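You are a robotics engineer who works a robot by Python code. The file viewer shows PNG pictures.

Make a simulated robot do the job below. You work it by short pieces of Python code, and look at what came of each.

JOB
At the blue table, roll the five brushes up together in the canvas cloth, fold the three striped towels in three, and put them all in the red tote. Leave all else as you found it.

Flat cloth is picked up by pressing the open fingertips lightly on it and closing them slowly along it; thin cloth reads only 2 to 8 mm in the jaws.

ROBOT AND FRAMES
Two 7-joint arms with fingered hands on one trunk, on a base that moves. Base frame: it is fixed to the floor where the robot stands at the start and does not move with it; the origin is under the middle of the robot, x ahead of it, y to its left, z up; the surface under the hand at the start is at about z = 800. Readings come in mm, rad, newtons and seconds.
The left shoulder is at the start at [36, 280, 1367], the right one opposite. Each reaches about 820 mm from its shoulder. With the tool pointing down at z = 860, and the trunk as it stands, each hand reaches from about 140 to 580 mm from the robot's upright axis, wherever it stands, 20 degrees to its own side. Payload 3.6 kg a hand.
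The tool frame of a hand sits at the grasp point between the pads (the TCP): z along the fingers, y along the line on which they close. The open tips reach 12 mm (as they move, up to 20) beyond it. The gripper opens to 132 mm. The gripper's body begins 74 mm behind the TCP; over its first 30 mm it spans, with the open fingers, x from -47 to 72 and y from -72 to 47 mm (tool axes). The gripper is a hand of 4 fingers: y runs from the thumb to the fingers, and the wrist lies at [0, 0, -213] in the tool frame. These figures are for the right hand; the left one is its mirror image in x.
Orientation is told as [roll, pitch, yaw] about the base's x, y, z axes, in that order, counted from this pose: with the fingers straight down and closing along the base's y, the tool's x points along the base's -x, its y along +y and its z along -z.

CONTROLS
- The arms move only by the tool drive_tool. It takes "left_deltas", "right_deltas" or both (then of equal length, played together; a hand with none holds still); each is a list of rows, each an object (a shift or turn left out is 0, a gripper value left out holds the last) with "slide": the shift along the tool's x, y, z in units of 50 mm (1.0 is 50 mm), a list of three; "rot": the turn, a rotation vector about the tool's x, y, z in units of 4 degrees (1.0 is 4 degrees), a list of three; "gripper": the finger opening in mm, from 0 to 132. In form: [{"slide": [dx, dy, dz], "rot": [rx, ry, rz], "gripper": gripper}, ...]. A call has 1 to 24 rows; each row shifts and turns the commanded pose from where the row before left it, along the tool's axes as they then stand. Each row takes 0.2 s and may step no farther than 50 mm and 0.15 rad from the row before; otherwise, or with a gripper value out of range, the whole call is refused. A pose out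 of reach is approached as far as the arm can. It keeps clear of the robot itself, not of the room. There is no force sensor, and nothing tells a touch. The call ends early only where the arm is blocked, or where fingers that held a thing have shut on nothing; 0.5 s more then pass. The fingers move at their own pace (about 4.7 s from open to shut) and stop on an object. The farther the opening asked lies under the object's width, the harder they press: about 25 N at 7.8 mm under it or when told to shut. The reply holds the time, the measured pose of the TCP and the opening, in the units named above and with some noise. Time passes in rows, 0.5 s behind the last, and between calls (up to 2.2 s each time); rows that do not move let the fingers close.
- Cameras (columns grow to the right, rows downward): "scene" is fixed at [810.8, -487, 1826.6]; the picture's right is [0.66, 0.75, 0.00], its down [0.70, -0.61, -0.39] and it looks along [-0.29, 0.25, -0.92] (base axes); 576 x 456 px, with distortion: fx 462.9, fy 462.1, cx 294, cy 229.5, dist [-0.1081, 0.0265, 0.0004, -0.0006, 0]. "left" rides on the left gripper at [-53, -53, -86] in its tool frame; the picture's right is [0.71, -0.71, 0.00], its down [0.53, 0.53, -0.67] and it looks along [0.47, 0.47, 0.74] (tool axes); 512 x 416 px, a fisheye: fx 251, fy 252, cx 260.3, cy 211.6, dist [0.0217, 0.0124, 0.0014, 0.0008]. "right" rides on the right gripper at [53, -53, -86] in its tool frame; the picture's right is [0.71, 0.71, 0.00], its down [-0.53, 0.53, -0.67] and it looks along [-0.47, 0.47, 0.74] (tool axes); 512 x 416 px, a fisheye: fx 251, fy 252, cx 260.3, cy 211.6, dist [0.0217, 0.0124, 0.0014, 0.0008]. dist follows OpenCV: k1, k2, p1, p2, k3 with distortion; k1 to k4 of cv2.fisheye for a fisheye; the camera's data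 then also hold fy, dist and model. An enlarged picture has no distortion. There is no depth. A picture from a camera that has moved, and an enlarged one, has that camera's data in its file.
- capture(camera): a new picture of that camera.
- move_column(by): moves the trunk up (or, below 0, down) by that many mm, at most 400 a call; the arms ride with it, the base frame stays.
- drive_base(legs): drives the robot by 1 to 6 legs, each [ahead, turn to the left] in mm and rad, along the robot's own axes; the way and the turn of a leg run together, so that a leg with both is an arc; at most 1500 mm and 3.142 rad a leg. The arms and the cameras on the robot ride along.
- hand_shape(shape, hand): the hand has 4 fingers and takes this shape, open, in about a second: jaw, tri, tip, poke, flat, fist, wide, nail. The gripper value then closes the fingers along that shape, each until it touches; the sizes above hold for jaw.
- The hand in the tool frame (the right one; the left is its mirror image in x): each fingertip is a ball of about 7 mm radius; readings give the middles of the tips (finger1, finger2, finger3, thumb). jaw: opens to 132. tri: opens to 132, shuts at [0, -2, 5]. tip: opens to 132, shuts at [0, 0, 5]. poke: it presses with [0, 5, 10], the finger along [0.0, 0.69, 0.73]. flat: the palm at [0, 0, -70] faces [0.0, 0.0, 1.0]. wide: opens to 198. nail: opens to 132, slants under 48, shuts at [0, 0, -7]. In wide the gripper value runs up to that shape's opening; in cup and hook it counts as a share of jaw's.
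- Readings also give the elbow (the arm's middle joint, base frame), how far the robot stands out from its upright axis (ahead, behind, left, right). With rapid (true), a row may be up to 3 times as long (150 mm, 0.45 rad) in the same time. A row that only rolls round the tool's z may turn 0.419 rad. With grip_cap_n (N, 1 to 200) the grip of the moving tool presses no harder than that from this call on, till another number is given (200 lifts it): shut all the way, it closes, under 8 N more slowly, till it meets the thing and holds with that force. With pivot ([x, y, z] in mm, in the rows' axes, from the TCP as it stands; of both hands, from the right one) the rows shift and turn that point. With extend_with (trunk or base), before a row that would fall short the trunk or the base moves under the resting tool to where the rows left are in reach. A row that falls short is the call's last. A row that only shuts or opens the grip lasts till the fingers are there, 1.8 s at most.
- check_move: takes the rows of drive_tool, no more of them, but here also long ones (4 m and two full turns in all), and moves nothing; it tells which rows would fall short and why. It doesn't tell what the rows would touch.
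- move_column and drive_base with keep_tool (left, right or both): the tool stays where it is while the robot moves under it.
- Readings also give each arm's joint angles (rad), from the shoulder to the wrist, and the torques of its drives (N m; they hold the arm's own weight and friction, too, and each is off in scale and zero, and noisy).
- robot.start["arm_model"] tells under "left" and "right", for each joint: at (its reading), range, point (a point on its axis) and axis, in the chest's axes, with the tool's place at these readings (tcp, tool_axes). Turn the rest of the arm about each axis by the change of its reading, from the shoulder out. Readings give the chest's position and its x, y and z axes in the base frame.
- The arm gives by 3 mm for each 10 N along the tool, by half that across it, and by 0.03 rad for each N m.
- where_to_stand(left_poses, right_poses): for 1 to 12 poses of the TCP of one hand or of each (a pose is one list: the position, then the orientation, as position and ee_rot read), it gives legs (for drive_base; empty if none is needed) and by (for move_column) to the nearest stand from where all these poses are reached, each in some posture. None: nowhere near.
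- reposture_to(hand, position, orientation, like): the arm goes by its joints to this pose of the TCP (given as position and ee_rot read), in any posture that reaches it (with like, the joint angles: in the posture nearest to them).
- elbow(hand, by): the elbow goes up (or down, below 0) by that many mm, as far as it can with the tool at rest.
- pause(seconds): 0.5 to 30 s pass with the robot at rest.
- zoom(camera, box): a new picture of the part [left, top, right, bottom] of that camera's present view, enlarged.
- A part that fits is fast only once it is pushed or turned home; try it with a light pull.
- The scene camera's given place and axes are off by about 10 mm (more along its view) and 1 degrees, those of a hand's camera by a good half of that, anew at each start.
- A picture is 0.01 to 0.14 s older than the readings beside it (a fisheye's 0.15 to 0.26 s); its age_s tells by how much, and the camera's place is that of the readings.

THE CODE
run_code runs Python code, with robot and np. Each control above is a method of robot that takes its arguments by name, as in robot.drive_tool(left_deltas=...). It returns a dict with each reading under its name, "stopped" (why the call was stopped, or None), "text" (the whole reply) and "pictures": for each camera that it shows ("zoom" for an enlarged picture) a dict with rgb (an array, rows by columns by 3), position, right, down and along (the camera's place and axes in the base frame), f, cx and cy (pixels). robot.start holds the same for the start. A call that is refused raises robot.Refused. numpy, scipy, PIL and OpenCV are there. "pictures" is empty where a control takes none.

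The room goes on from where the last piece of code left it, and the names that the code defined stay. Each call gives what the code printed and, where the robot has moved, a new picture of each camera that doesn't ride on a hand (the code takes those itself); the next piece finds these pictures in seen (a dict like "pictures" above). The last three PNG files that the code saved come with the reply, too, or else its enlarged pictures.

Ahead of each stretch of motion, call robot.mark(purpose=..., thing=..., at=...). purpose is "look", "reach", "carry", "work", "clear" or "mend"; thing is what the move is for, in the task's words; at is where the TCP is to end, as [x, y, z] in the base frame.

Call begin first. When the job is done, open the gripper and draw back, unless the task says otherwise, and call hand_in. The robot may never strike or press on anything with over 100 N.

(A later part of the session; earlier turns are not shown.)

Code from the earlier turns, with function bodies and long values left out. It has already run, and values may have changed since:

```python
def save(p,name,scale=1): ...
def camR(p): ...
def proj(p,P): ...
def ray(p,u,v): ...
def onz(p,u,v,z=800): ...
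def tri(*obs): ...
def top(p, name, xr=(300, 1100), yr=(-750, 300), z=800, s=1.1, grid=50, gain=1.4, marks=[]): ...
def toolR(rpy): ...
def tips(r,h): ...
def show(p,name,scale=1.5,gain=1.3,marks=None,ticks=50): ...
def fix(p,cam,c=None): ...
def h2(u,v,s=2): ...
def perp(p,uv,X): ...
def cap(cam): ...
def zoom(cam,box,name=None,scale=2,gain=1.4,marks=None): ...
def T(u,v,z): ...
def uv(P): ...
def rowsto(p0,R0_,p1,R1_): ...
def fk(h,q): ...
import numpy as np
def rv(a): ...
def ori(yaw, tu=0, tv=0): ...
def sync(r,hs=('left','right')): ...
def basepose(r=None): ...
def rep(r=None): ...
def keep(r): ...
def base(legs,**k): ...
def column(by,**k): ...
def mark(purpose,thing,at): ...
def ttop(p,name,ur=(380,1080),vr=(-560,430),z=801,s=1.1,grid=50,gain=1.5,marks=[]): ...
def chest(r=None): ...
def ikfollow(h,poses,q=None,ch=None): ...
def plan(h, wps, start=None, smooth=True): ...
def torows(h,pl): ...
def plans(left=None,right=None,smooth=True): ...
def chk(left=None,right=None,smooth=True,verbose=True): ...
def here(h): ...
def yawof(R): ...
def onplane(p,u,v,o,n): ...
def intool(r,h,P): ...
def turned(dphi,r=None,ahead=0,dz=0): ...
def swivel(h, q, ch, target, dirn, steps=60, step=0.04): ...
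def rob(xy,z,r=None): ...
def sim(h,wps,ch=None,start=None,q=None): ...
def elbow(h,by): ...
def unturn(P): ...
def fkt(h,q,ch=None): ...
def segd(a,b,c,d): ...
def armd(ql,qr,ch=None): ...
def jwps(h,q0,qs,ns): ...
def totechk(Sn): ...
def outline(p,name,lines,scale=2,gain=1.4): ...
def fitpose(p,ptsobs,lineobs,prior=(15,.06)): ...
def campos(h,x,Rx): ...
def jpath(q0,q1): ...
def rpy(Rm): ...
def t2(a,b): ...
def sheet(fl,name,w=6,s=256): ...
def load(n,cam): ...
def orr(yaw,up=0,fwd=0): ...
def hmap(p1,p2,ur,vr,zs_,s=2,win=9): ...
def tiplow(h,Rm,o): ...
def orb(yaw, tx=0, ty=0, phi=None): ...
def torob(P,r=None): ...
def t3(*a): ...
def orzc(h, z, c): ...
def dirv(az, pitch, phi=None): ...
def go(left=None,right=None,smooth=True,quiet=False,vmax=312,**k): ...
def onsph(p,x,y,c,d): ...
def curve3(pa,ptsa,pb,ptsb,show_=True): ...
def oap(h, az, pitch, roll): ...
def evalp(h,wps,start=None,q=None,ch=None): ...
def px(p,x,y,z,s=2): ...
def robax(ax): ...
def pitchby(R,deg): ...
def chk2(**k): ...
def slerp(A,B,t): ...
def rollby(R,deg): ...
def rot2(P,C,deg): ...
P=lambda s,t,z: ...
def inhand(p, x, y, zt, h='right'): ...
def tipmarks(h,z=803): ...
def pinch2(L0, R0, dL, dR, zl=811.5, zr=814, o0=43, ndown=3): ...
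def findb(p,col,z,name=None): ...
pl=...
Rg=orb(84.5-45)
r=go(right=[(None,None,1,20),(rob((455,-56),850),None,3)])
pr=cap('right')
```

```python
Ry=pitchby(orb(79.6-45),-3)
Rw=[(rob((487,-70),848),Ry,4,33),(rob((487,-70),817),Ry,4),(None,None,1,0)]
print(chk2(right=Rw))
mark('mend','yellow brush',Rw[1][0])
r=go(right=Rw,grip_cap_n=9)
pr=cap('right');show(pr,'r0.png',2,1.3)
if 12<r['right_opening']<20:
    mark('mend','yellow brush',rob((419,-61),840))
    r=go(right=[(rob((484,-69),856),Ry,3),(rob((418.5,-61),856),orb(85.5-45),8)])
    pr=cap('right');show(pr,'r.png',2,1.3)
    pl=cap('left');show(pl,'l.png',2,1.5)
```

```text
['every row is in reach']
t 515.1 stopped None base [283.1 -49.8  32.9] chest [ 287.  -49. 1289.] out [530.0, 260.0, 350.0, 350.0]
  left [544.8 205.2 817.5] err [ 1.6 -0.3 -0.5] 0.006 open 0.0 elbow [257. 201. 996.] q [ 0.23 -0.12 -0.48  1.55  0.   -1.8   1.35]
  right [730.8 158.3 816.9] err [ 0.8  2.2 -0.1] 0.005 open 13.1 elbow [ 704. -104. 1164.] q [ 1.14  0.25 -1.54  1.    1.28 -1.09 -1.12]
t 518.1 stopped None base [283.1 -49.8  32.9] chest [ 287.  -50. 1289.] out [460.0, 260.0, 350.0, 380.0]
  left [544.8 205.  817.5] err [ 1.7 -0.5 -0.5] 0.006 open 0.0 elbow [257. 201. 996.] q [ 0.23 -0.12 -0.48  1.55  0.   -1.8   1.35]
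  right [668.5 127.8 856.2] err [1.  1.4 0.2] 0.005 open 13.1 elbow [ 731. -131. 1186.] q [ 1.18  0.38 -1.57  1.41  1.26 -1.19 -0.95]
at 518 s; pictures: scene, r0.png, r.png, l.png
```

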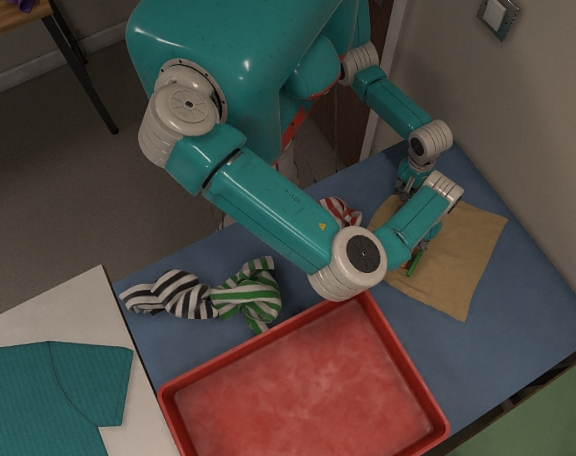

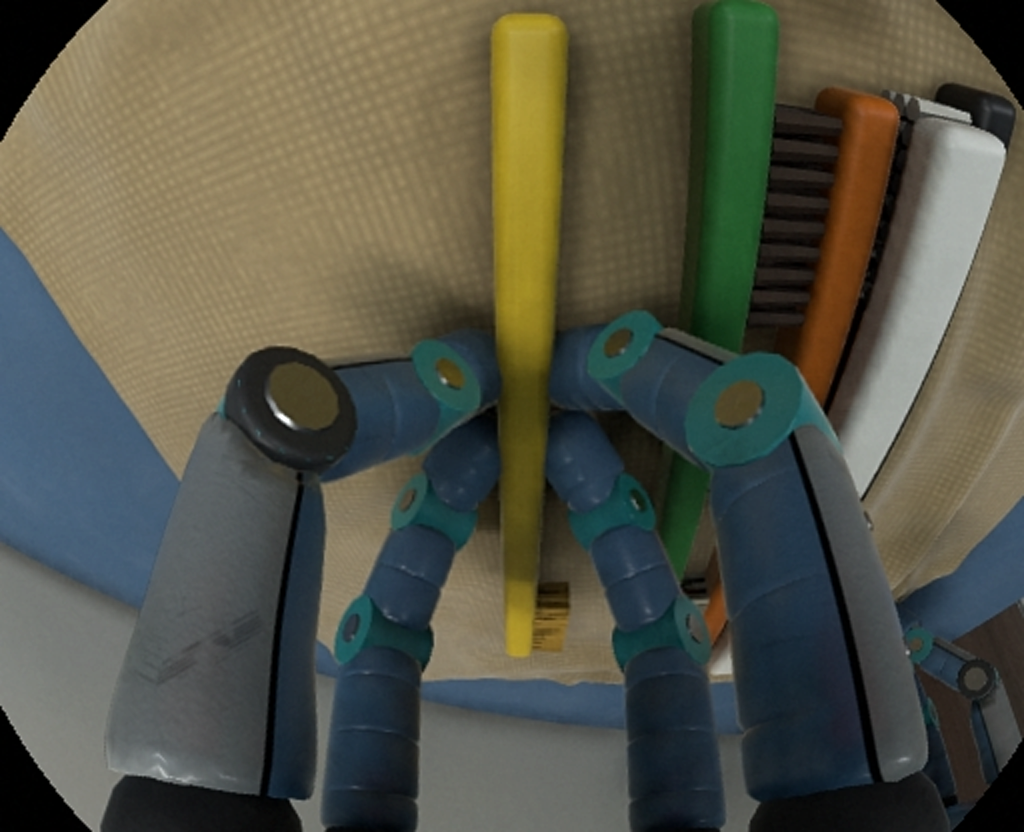

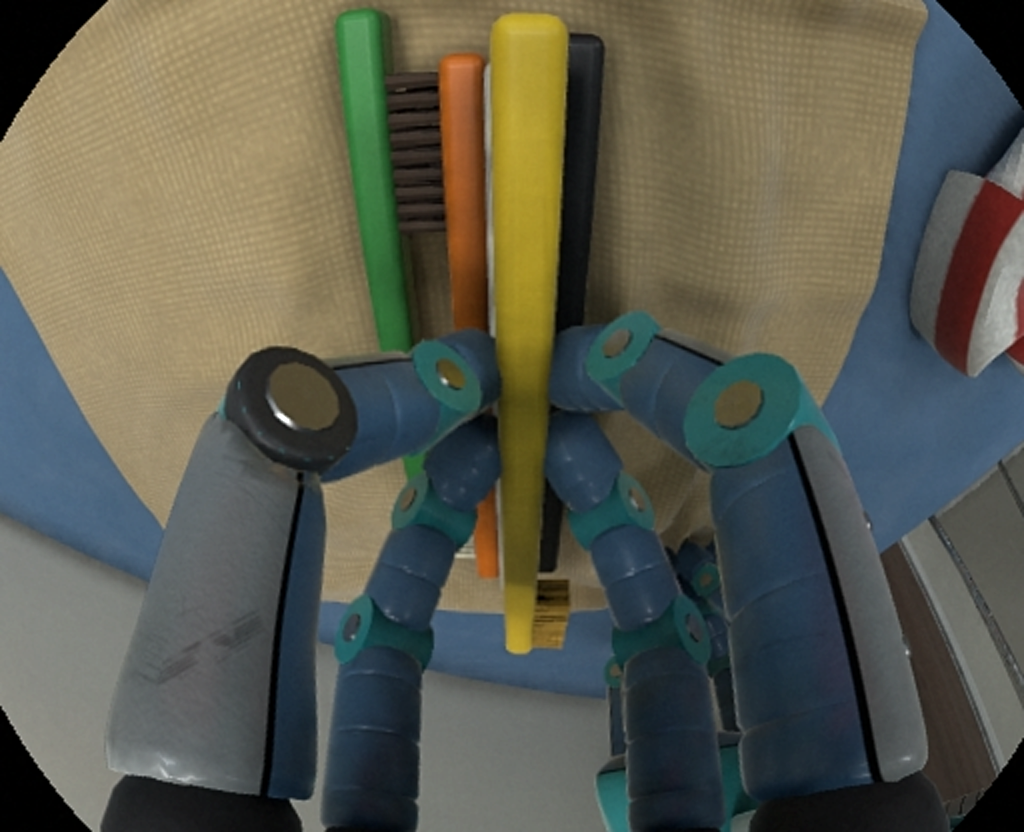

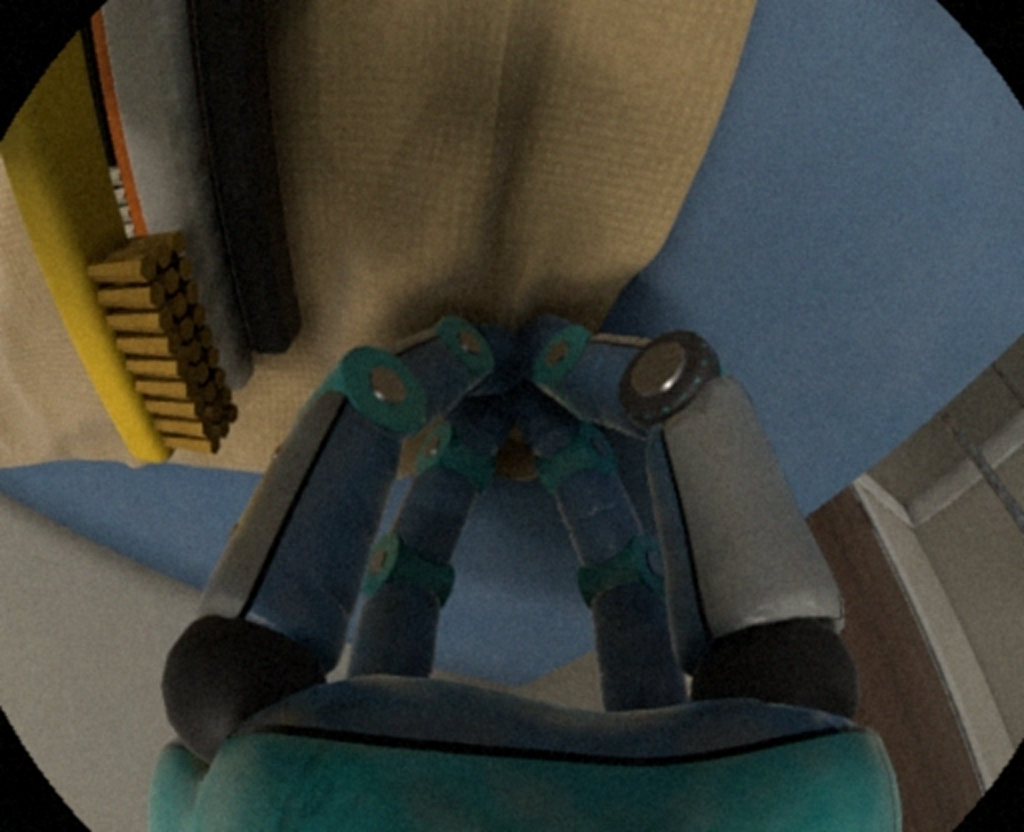

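```python
for x,y in [(925,12),(885,200),(868,300),(800,0),(600,0)]: print(np.round(torob(px(pr,x,y,804)),1))
mark('mend','yellow brush',rob((419,-61),840))
r=go(right=[(rob((419,-61),840),None,3),(None,None,1,24)])
Rw=[(rob((419,-61),868),None,3,43),(rob((375,-115),870),orb(5),6),(rob((340,-140),836),orb(-45),9,43)]
mark('reach','canvas cloth',rob((340,-140),815))
r=go(right=Rw)
pr=cap('right');show(pr,'r.png',2,1.3,marks=tipmarks('right'))
pl=cap('left');show(pl,'l.png',2,1.5)
z1=zoom('scene',[345,160,495,310],'z1.png',2,1.5)
```

```text
[ 314.6 -144.2  804. ]
[316.  -91.2 804. ]
[311.4 -58.3 804. ]
[ 351.7 -139.5  804. ]
[ 398.9 -135.1  804. ]
t 519.9 stopped None base [283.1 -49.8  32.9] chest [ 287.  -49. 1289.] out [460.0, 260.0, 350.0, 380.0]
  left [544.8 205.2 817.5] err [ 1.6 -0.3 -0.5] 0.006 open 0.0 elbow [257. 201. 996.] q [ 0.23 -0.12 -0.48  1.55  0.   -1.8   1.35]
  right [668.9 128.5 839.7] err [ 0.9  1.9 -0.3] 0.007 open 22.9 elbow [ 724. -128. 1176.] q [ 1.15  0.36 -1.58  1.36  1.25 -1.16 -0.97]
t 523.9 stopped None base [283.1 -49.8  32.9] chest [ 287.  -49. 1289.] out [410.0, 260.0, 350.0, 470.0]
  left [544.7 205.  817.5] err [ 1.5 -0.4 -0.5] 0.006 open 0.0 elbow [257. 201. 995.] q [ 0.23 -0.12 -0.48  1.55  0.   -1.8   1.35]
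  right [645.7  18.7 835.8] err [ 1.1  1.2 -0.2] 0.005 open 41.6 elbow [ 738. -241. 1137.] q [ 0.88  0.63 -1.43  1.82  0.96 -1.33  0.63]
at 524 s; pictures: scene, r.png, l.png, z1.png
```

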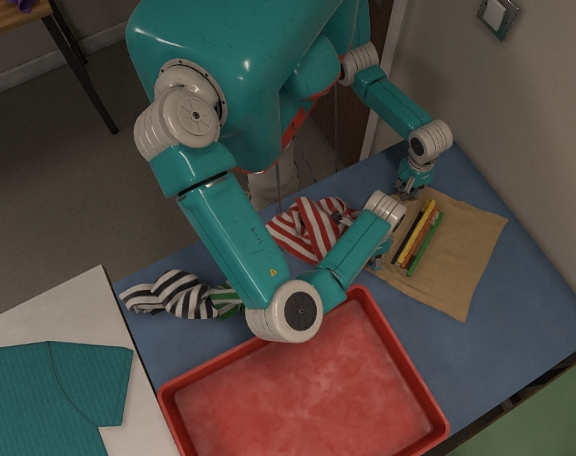

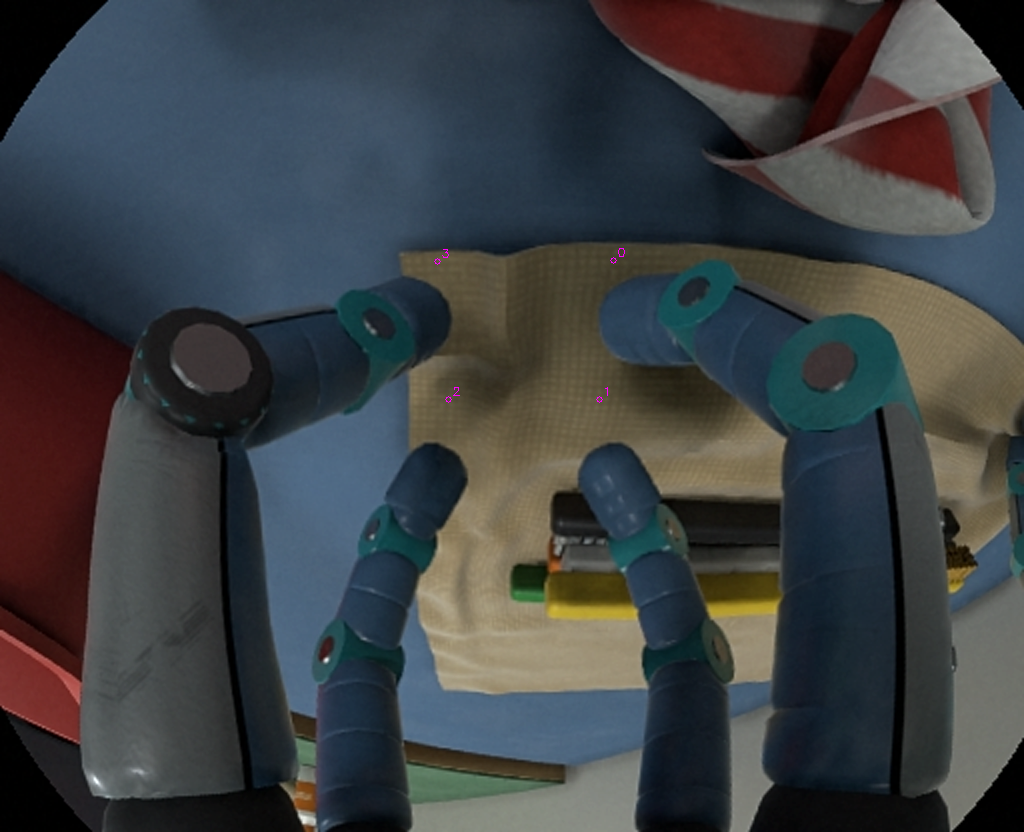

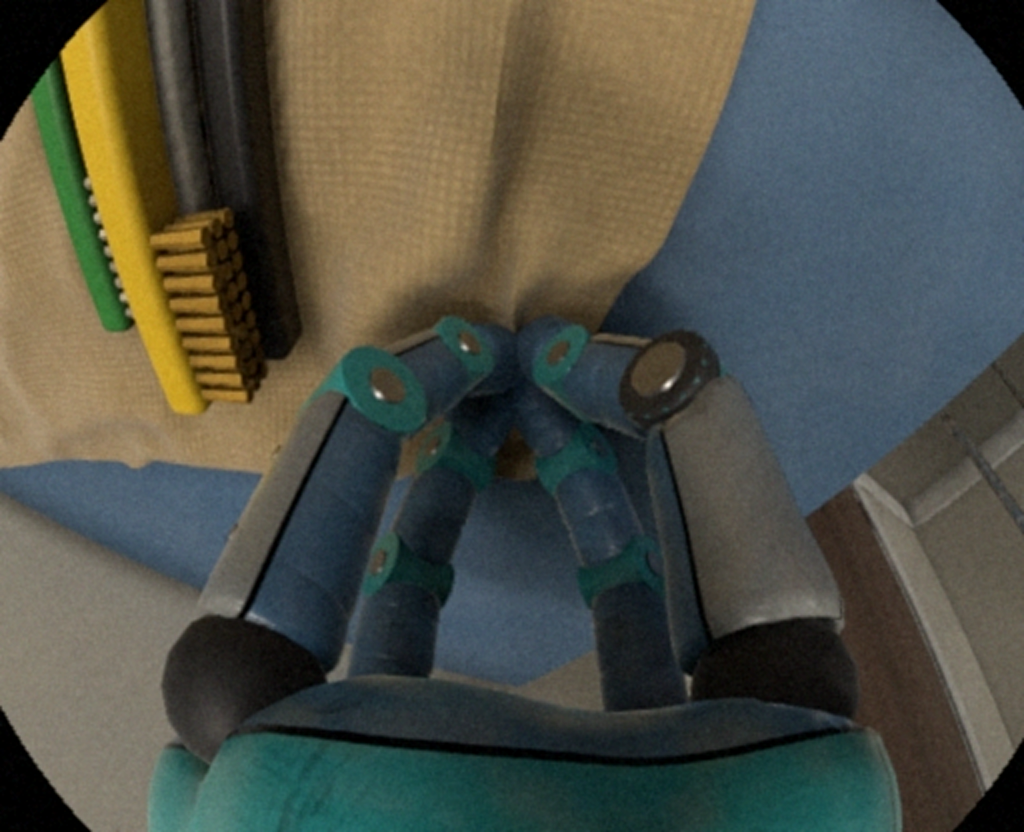

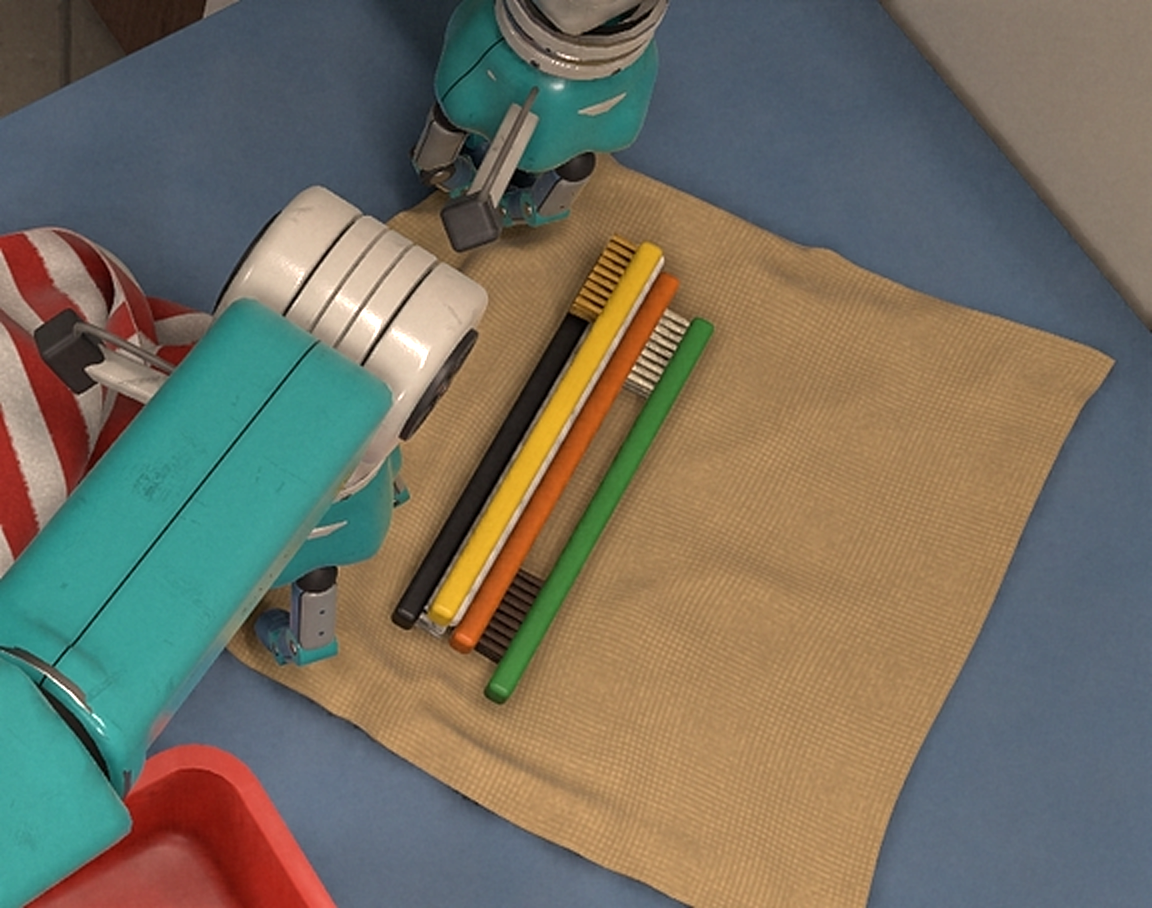

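```python
RL=orb(315);RR=orb(-45)
Lp=[(rob((357,67),818),None,3),(None,None,1)];Rp=[(rob((342,-140),814.5),None,3),(None,None,1,0)]
Lw=[(rob((346,70),830),pitchby(RL,-4),3),(rob((297,82),831),pitchby(RL,-10),6),(rob((314,82),851),pitchby(RL,-6),3),(rob((345,82),867),pitchby(RL,4),4),(rob((373,82),858),pitchby(RL,15),5)]
Rw=[(rob((333,-136),832),pitchby(RR,-4),3),(rob((288,-124),836),pitchby(RR,-10),6),(rob((303,-124),854),pitchby(RR,-6),3),(rob((332,-124),869),pitchby(RR,6),4),(rob((359,-124),860),pitchby(RR,22),5)]
for h,w in (('left',Lp+Lw),('right',Rp+Rw)):
    Q,E,err=evalp(h,w);print(h,np.round(err,1),np.round(E[:,1].max()),np.round(Q[-1],2),np.round(Q[:,5],2))
print(chk2(left=Lw,right=Rw))
```

```text
left 8.6 244.0 [ 0.47 -0.08 -0.4   1.38  0.29 -2.01  1.4 ] [-1.79 -1.79 -1.79 -1.79 -1.79 -1.8  -1.8  -1.79 -1.79 -1.78 -1.77 -1.76 -1.75 -1.78 -1.83 -1.87 -1.91 -1.96 -1.99 -2.01 -2.01 -2.01 -2.01 -2.01
 -2.01]
right 0.0 -191.0 [ 0.97  0.5  -1.32  1.43  1.44 -1.49  0.29] [-1.3  -1.29 -1.28 -1.28 -1.29 -1.31 -1.33 -1.34 -1.36 -1.38 -1.4  -1.42 -1.43 -1.43 -1.43 -1.43 -1.42 -1.41 -1.41 -1.41 -1.42 -1.43 -1.44 -1.46
 -1.49]
['every row is in reach']
at 524 s; pictures: scene
```

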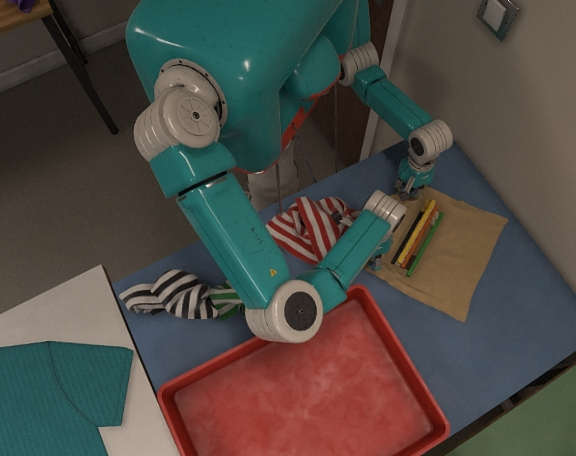

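```python
Lw=[(rob((346,70),830),pitchby(RL,-4),3),(rob((297,82),831),pitchby(RL,-10),6),(rob((314,82),851),pitchby(RL,-9),3),(rob((345,82),866),pitchby(RL,-4),4),(rob((372,82),857),pitchby(RL,2),5)]
Q,E,err=evalp('left',Lp+Lw);print(np.round(err,1),np.round(E[:,1].max()),Q[:,5].min())
mark('reach','canvas cloth',Rp[0][0])
r=go(left=Lp,right=Rp,smooth=False,grip_cap_n=7)
print(r['right_fingertips'])
pr=cap('right');show(pr,'r0.png',2,1.3)
if r['right_opening']<10:
    mark('work','canvas cloth',Rw[-1][0])
    r=go(left=Lw,right=Rw,grip_cap_n=12)
    pr=cap('right');show(pr,'r.png',2,1.3)
    pl=cap('left');show(pl,'l.png',2,1.5)
    z1=zoom('scene',[335,150,485,300],'z1.png',2,1.5)
```

```text
0.0 209.0 -1.9414241248406716
t 527.0 stopped None base [283.1 -49.8  32.9] chest [ 287.  -49. 1290.] out [410.0, 260.0, 350.0, 460.0]
  left [547.9 200.  817.8] err [ 1.5 -0.4 -0.2] 0.006 open 0.0 elbow [260. 199. 998.] q [ 0.24 -0.14 -0.48  1.53 -0.   -1.79  1.36]
  right [646.9  21.3 817.3] err [0.6 2.8 2.8] 0.008 open 0.2 elbow [ 733. -237. 1131.] q [ 0.87  0.61 -1.46  1.75  0.95 -1.28  0.61]
[[9.1, 0.1, 5.8], [-0.1, 7.7, 6.0], [-12.3, 0.2, 5.7], [0.3, -8.9, 6.2]]
t 531.8 stopped None base [283.1 -49.8  32.9] chest [ 287.  -50. 1290.] out [500.0, 260.0, 350.0, 430.0]
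  left [552.3 220.6 856.6] err [ 1.5 -0.5 -0.4] 0.006 open 0.0 elbow [ 276.  217. 1004.] q [ 0.31 -0.11 -0.44  1.6   0.07 -1.93  1.34]
  right [653.7  42.4 860.2] err [1.8 1.2 0.2] 0.002 open 0.0 elbow [ 733. -190. 1145.] q [ 0.97  0.5  -1.32  1.42  1.44 -1.49  0.29]
at 532 s; pictures: scene, r.png, l.png, z1.png
```

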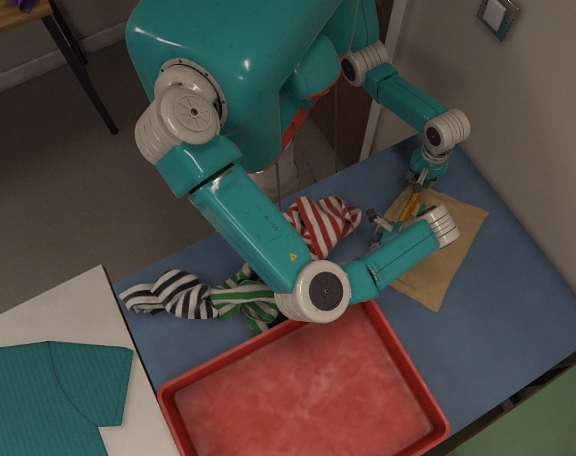

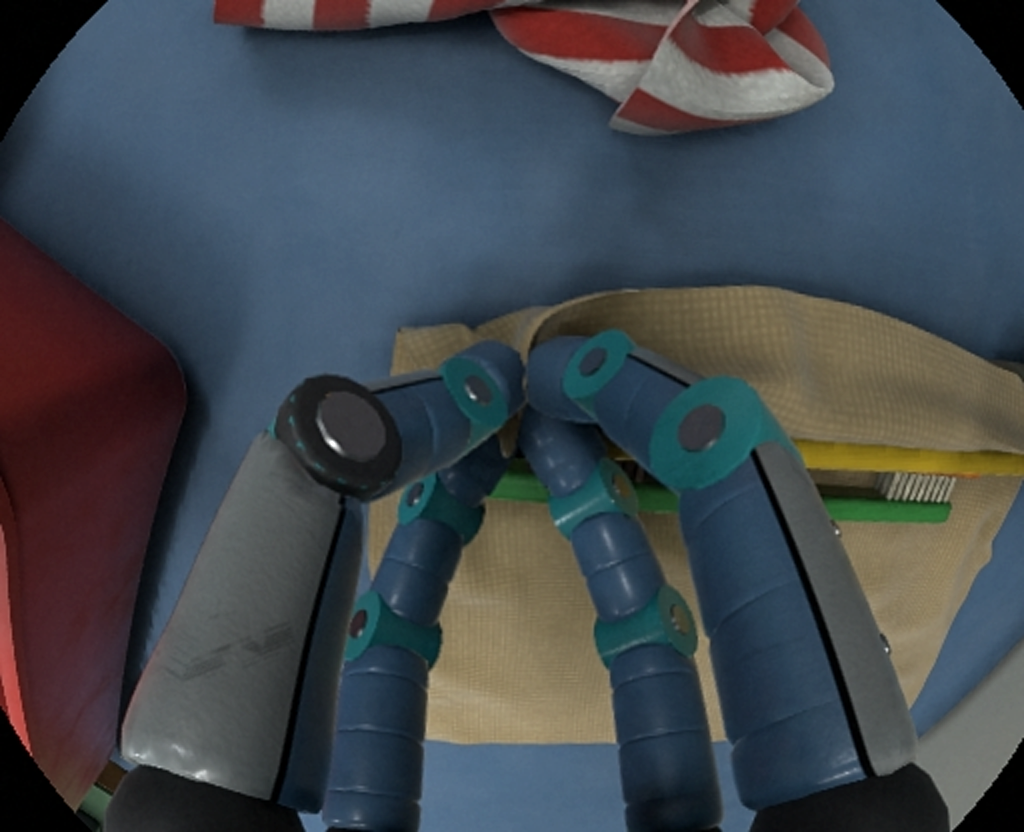

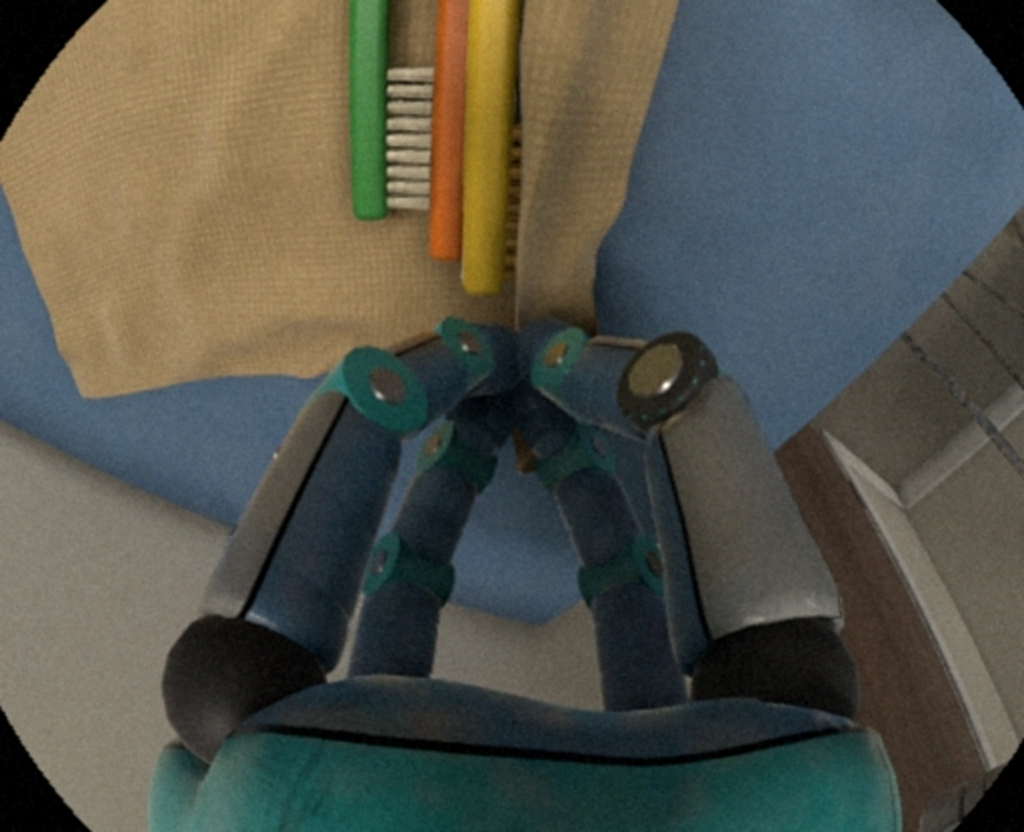

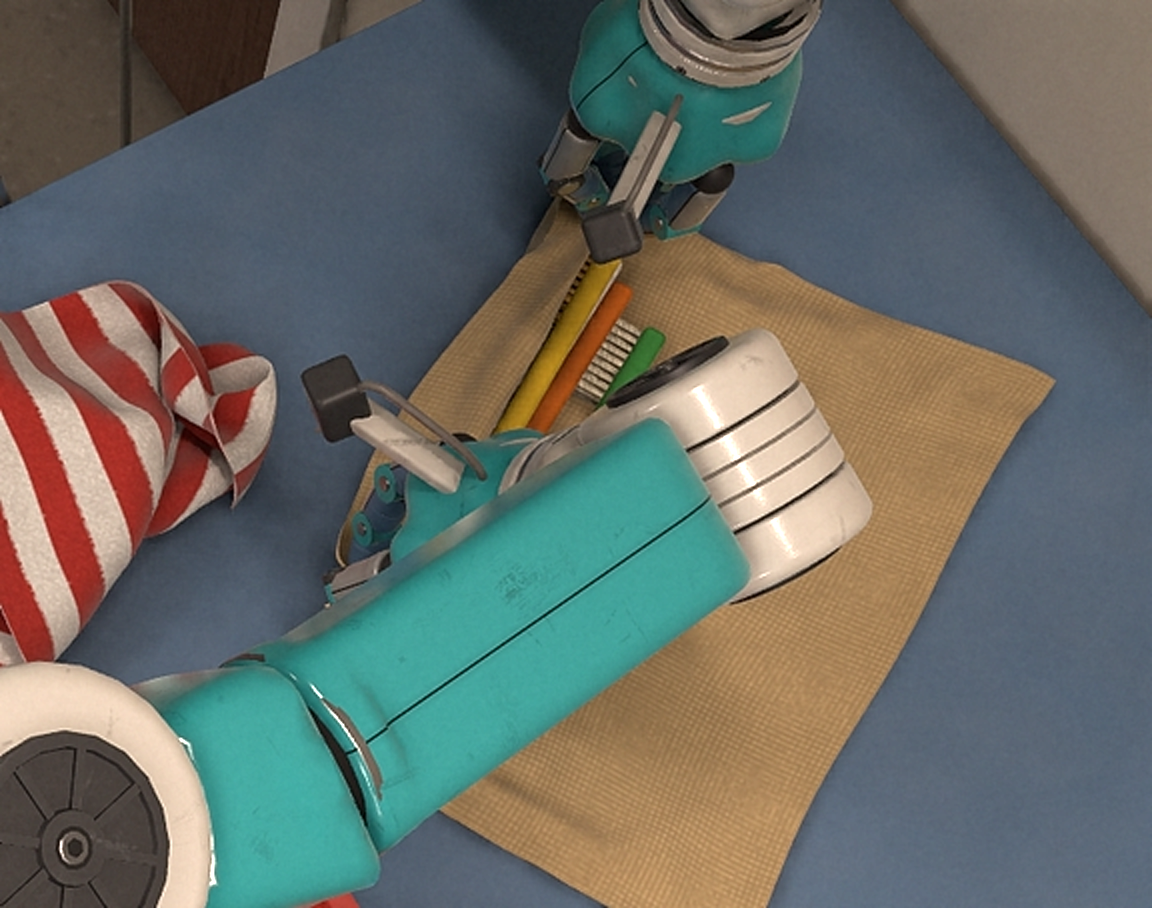

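```python
print([np.round(torob(px(z1,x,y,803))[:2]) for x,y in [(1054,381),(950,560),(830,770)]])
print('green',[np.round(torob(px(pr,x,y,817))[:2]) for x,y in [(495,487),(948,512)]],np.round(torob(px(pl,370,215,817))))
print('yellow',np.round(torob(px(pl,483,292,840))),np.round(torob(px(pl,493,5,840))))
Lw=[(rob((388,80),853),pitchby(RL,3),3),(rob((402,79),847),pitchby(RL,4),3)]
Rw=[(rob((375,-124),856),pitchby(RR,22),3),(rob((389,-124),850),pitchby(RR,22),3)]
Q,E,err=evalp('left',Lw);print(np.round(err,1),np.round(E[:,1].max()),Q[:,5].min())
mark('work','canvas cloth',Rw[-1][0])
r=go(left=Lw,right=Rw)
pr=cap('right');show(pr,'r.png',2,1.3)
pl=cap('left');show(pl,'l.png',2,1.5)
z1=zoom('scene',[335,150,485,300],'z1.png',2,1.5)
```

```text
[array([569., 115.]), array([558.,  18.]), array([547., -89.])]
green [array([ 396., -132.]), array([413.,  49.])] [409.  52. 817.]
yellow [380.  64. 840.] [376.   4. 840.]
0.0 228.0 -1.9231833991935336
t 533.5 stopped None base [283.1 -49.8  32.9] chest [ 287.  -49. 1289.] out [530.0, 260.0, 350.0, 410.0]
  left [579.2 234.9 846.6] err [ 1.5 -0.  -0.4] 0.004 open 0.0 elbow [ 304.  238. 1019.] q [ 0.44 -0.09 -0.42  1.42  0.16 -1.87  1.37]
  right [677.7  59.1 849.6] err [ 0.7  1.6 -0.4] 0.002 open 0.0 elbow [ 726. -170. 1145.] q [ 0.99  0.43 -1.31  1.24  1.46 -1.49  0.18]
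at 535 s; pictures: scene, r.png, l.png, z1.png
```

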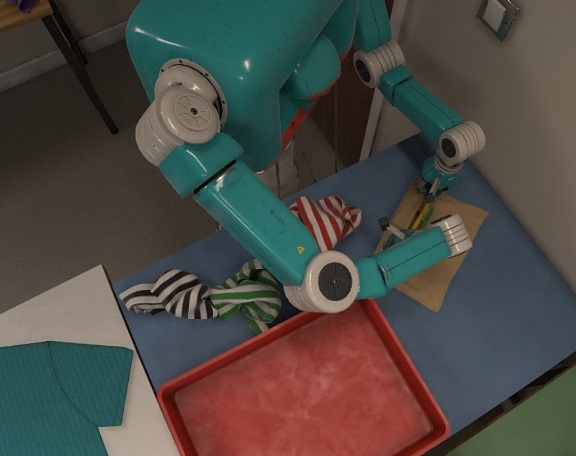

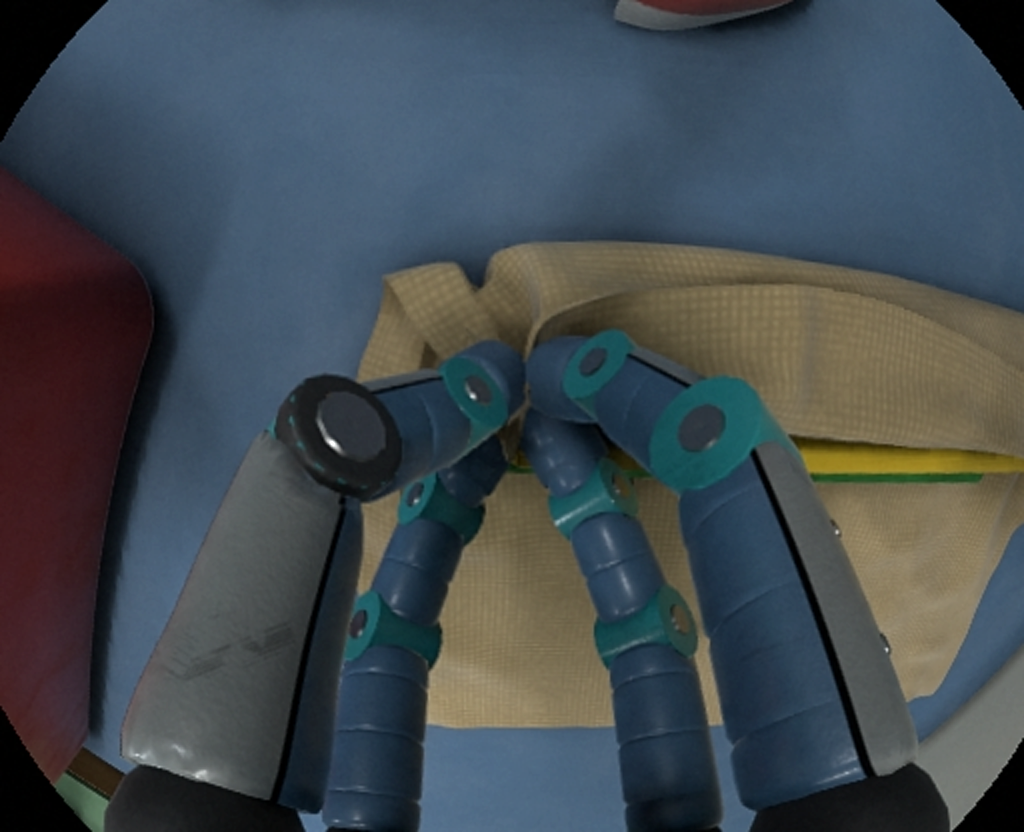

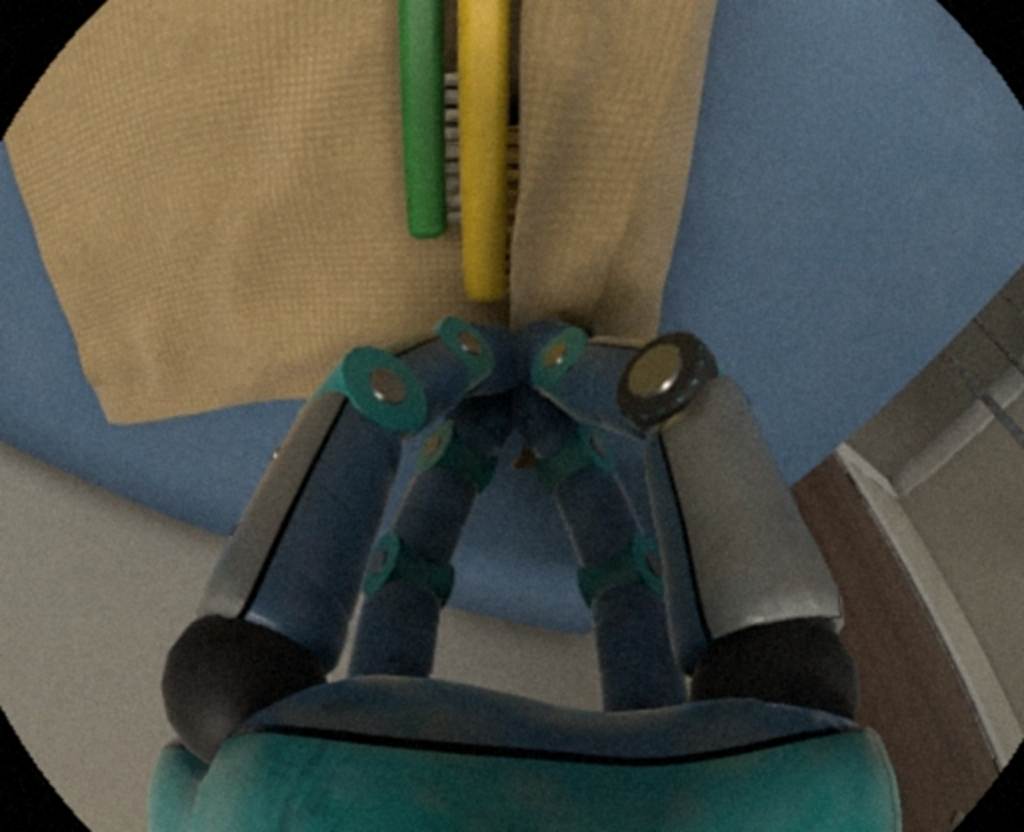

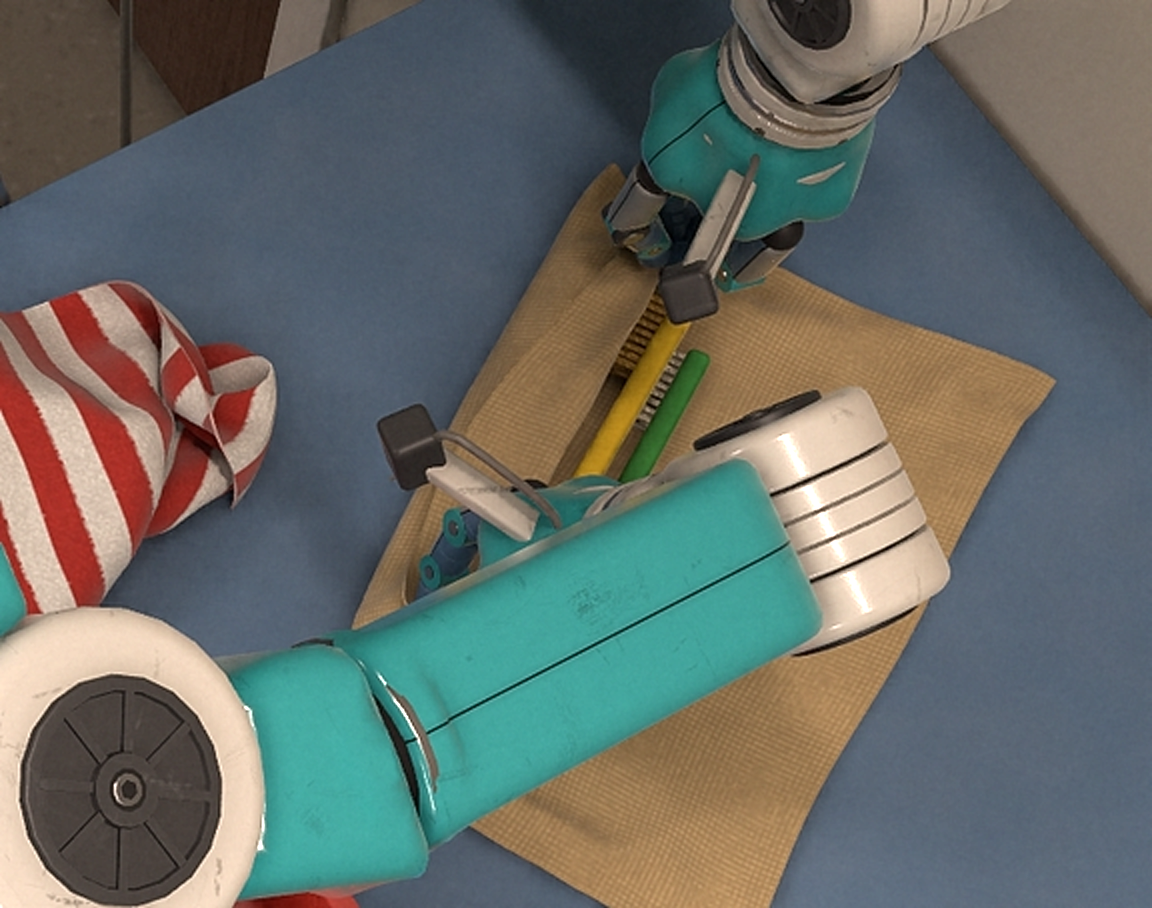

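```python
print('green',[np.round(torob(px(pr,x,y,817))[:2]) for x,y in [(515,468),(980,478)]],np.round(torob(px(pl,427,235,817))))
print('yellow',np.round(torob(px(pl,485,298,832))),np.round(torob(px(pl,484,5,832))))
Lw=[(rob((403,79),850),None,1,20),(None,None,1,44),(rob((412,79),872),pitchby(RL,-2),4)]
Rw=[(rob((390,-124),856),None,1,20),(None,None,1,44),(rob((399,-124),876),pitchby(RR,12),4)]
mark('clear','canvas cloth',Rw[-1][0])
r=go(left=Lw,right=Rw)
pr=cap('right');show(pr,'r.png',2,1.3)
pl=cap('left');show(pl,'l.png',2,1.5)
z1=zoom('scene',[335,150,485,300],'z1.png',2,1.5)
```

```text
green [array([ 415., -125.]), array([423.,  50.])] [422.  52. 817.]
yellow [409.  62. 832.] [407.   2. 832.]
t 537.4 stopped None base [283.1 -49.8  32.9] chest [ 287.  -49. 1289.] out [500.0, 260.0, 350.0, 430.0]
  left [587.6 240.4 871.5] err [ 1.5 -0.  -0.5] 0.008 open 44.6 elbow [ 300.  240. 1017.] q [ 0.43 -0.08 -0.44  1.53  0.12 -1.89  1.38]
  right [686.6  64.1 875.7] err [ 1.2  1.2 -0.3] 0.005 open 45.7 elbow [ 743. -191. 1164.] q [ 1.02  0.53 -1.33  1.48  1.35 -1.42  0.34]
at 538 s; pictures: scene, r.png, l.png, z1.png
```

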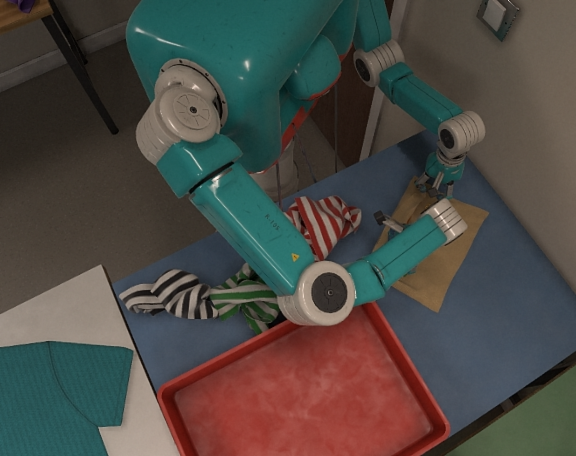

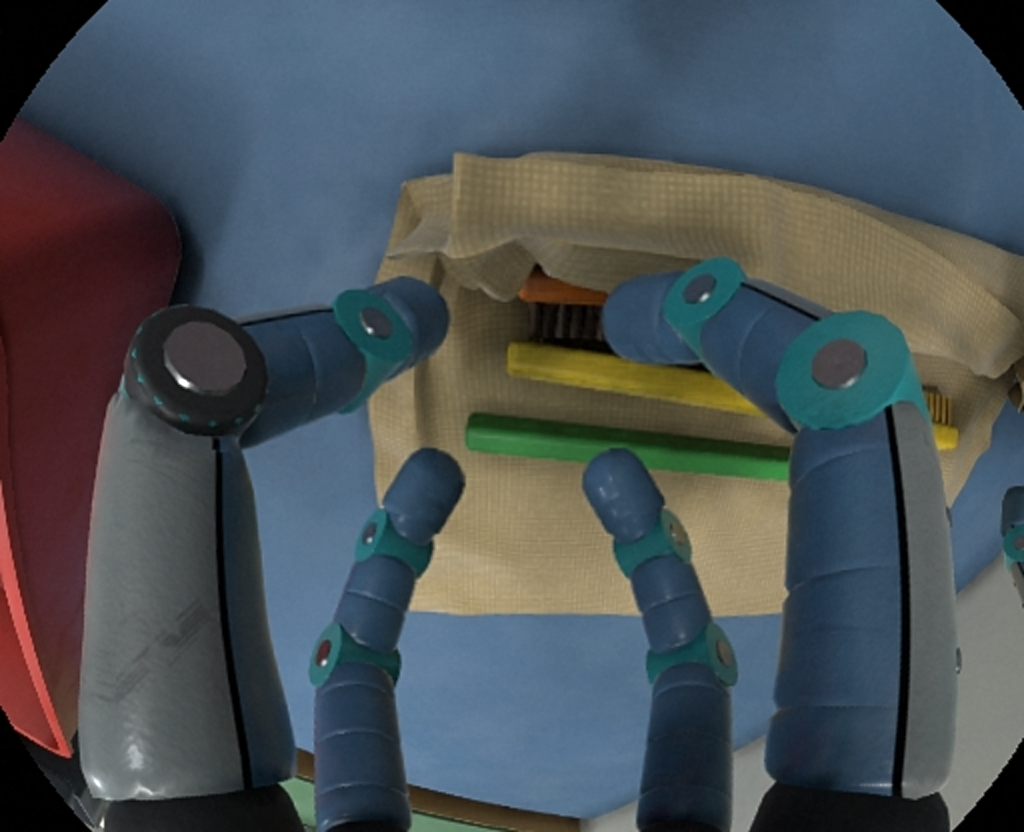

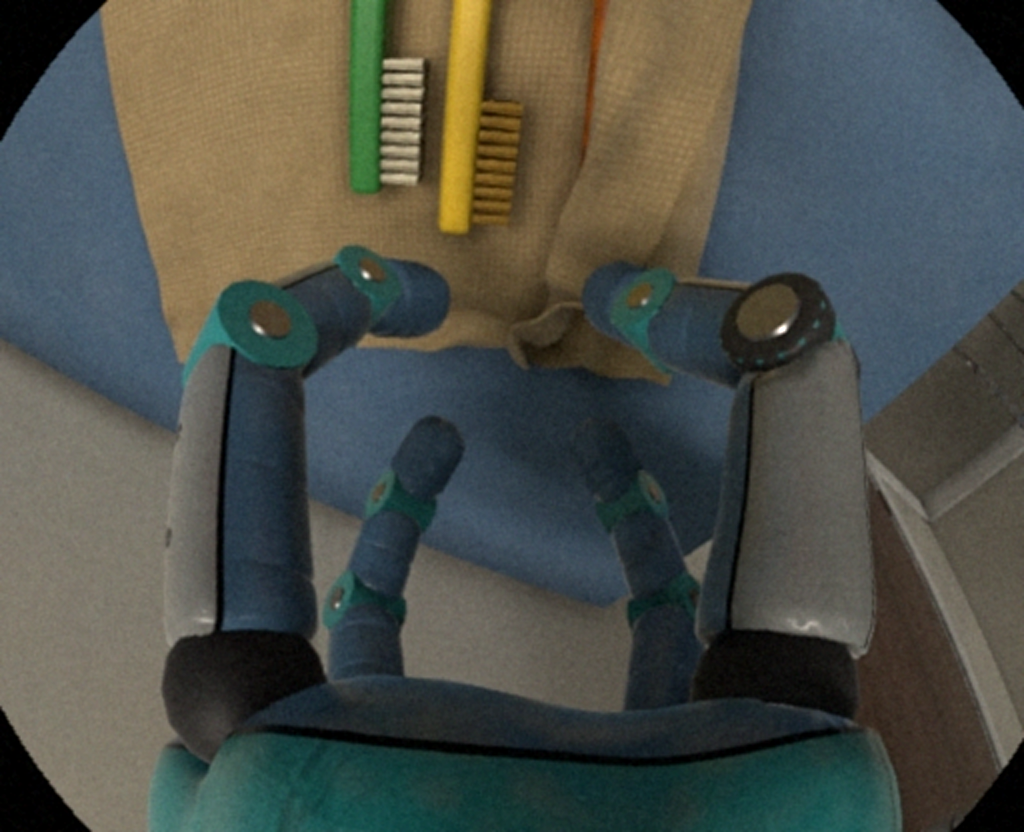

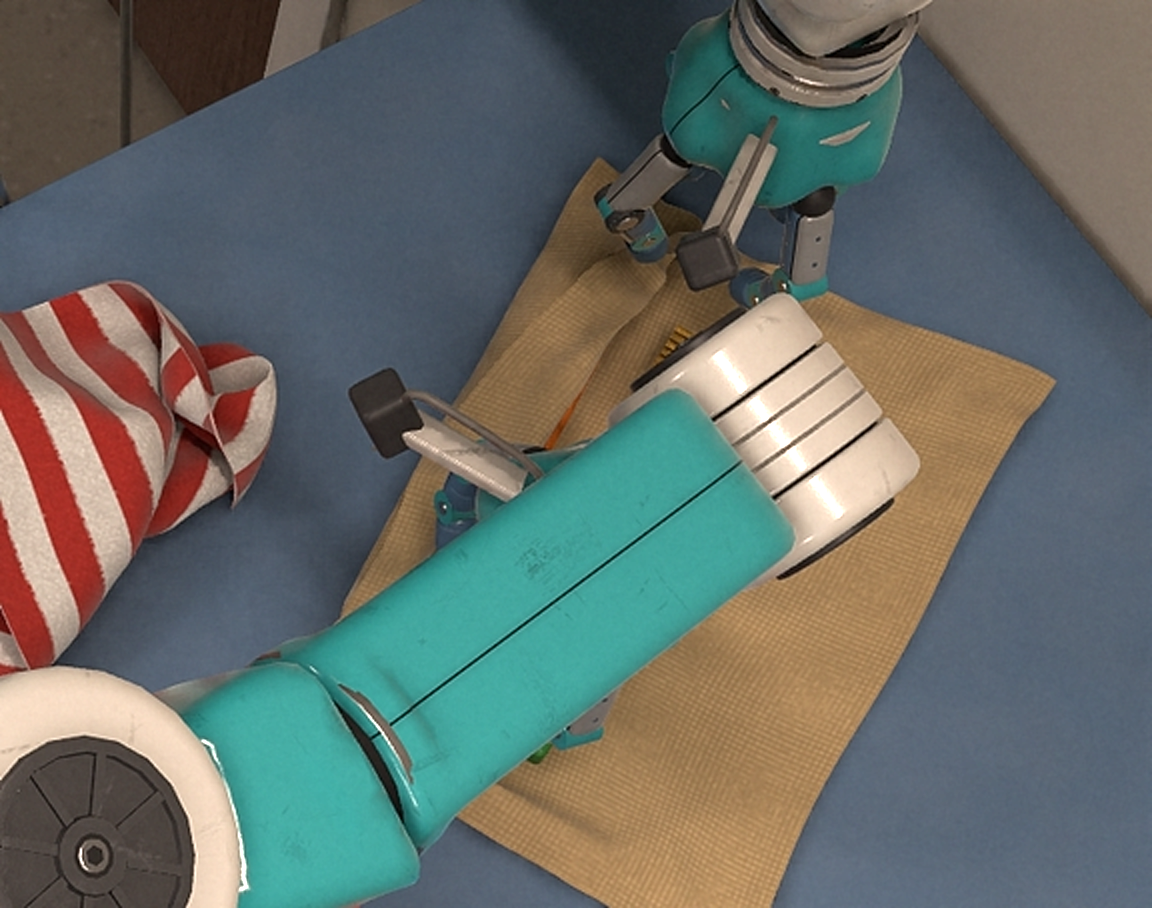

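```python
a=zoom('right',[170,50,330,190],'z1.png',2,1.4)
b=zoom('right',[330,50,512,230],'z2.png',2,1.4)
c=zoom('left',[230,0,400,210],'z3.png',2,1.7)
pr=cap('right');pl=cap('left');zs=zoom('scene',[370,170,450,260])
print('green',findb(pr,'green',817),'yellow',findb(pr,'yellow',817))
```

```text
green (array([  0.182, 461.571]), np.float64(-138.60534641204868), np.float64(-36.93472285937943)) yellow (array([  0.252, 439.588]), np.float64(-125.99093102524824), np.float64(-44.99306604559675))
at 538 s; pictures: z1.png, z2.png, z3.png
```

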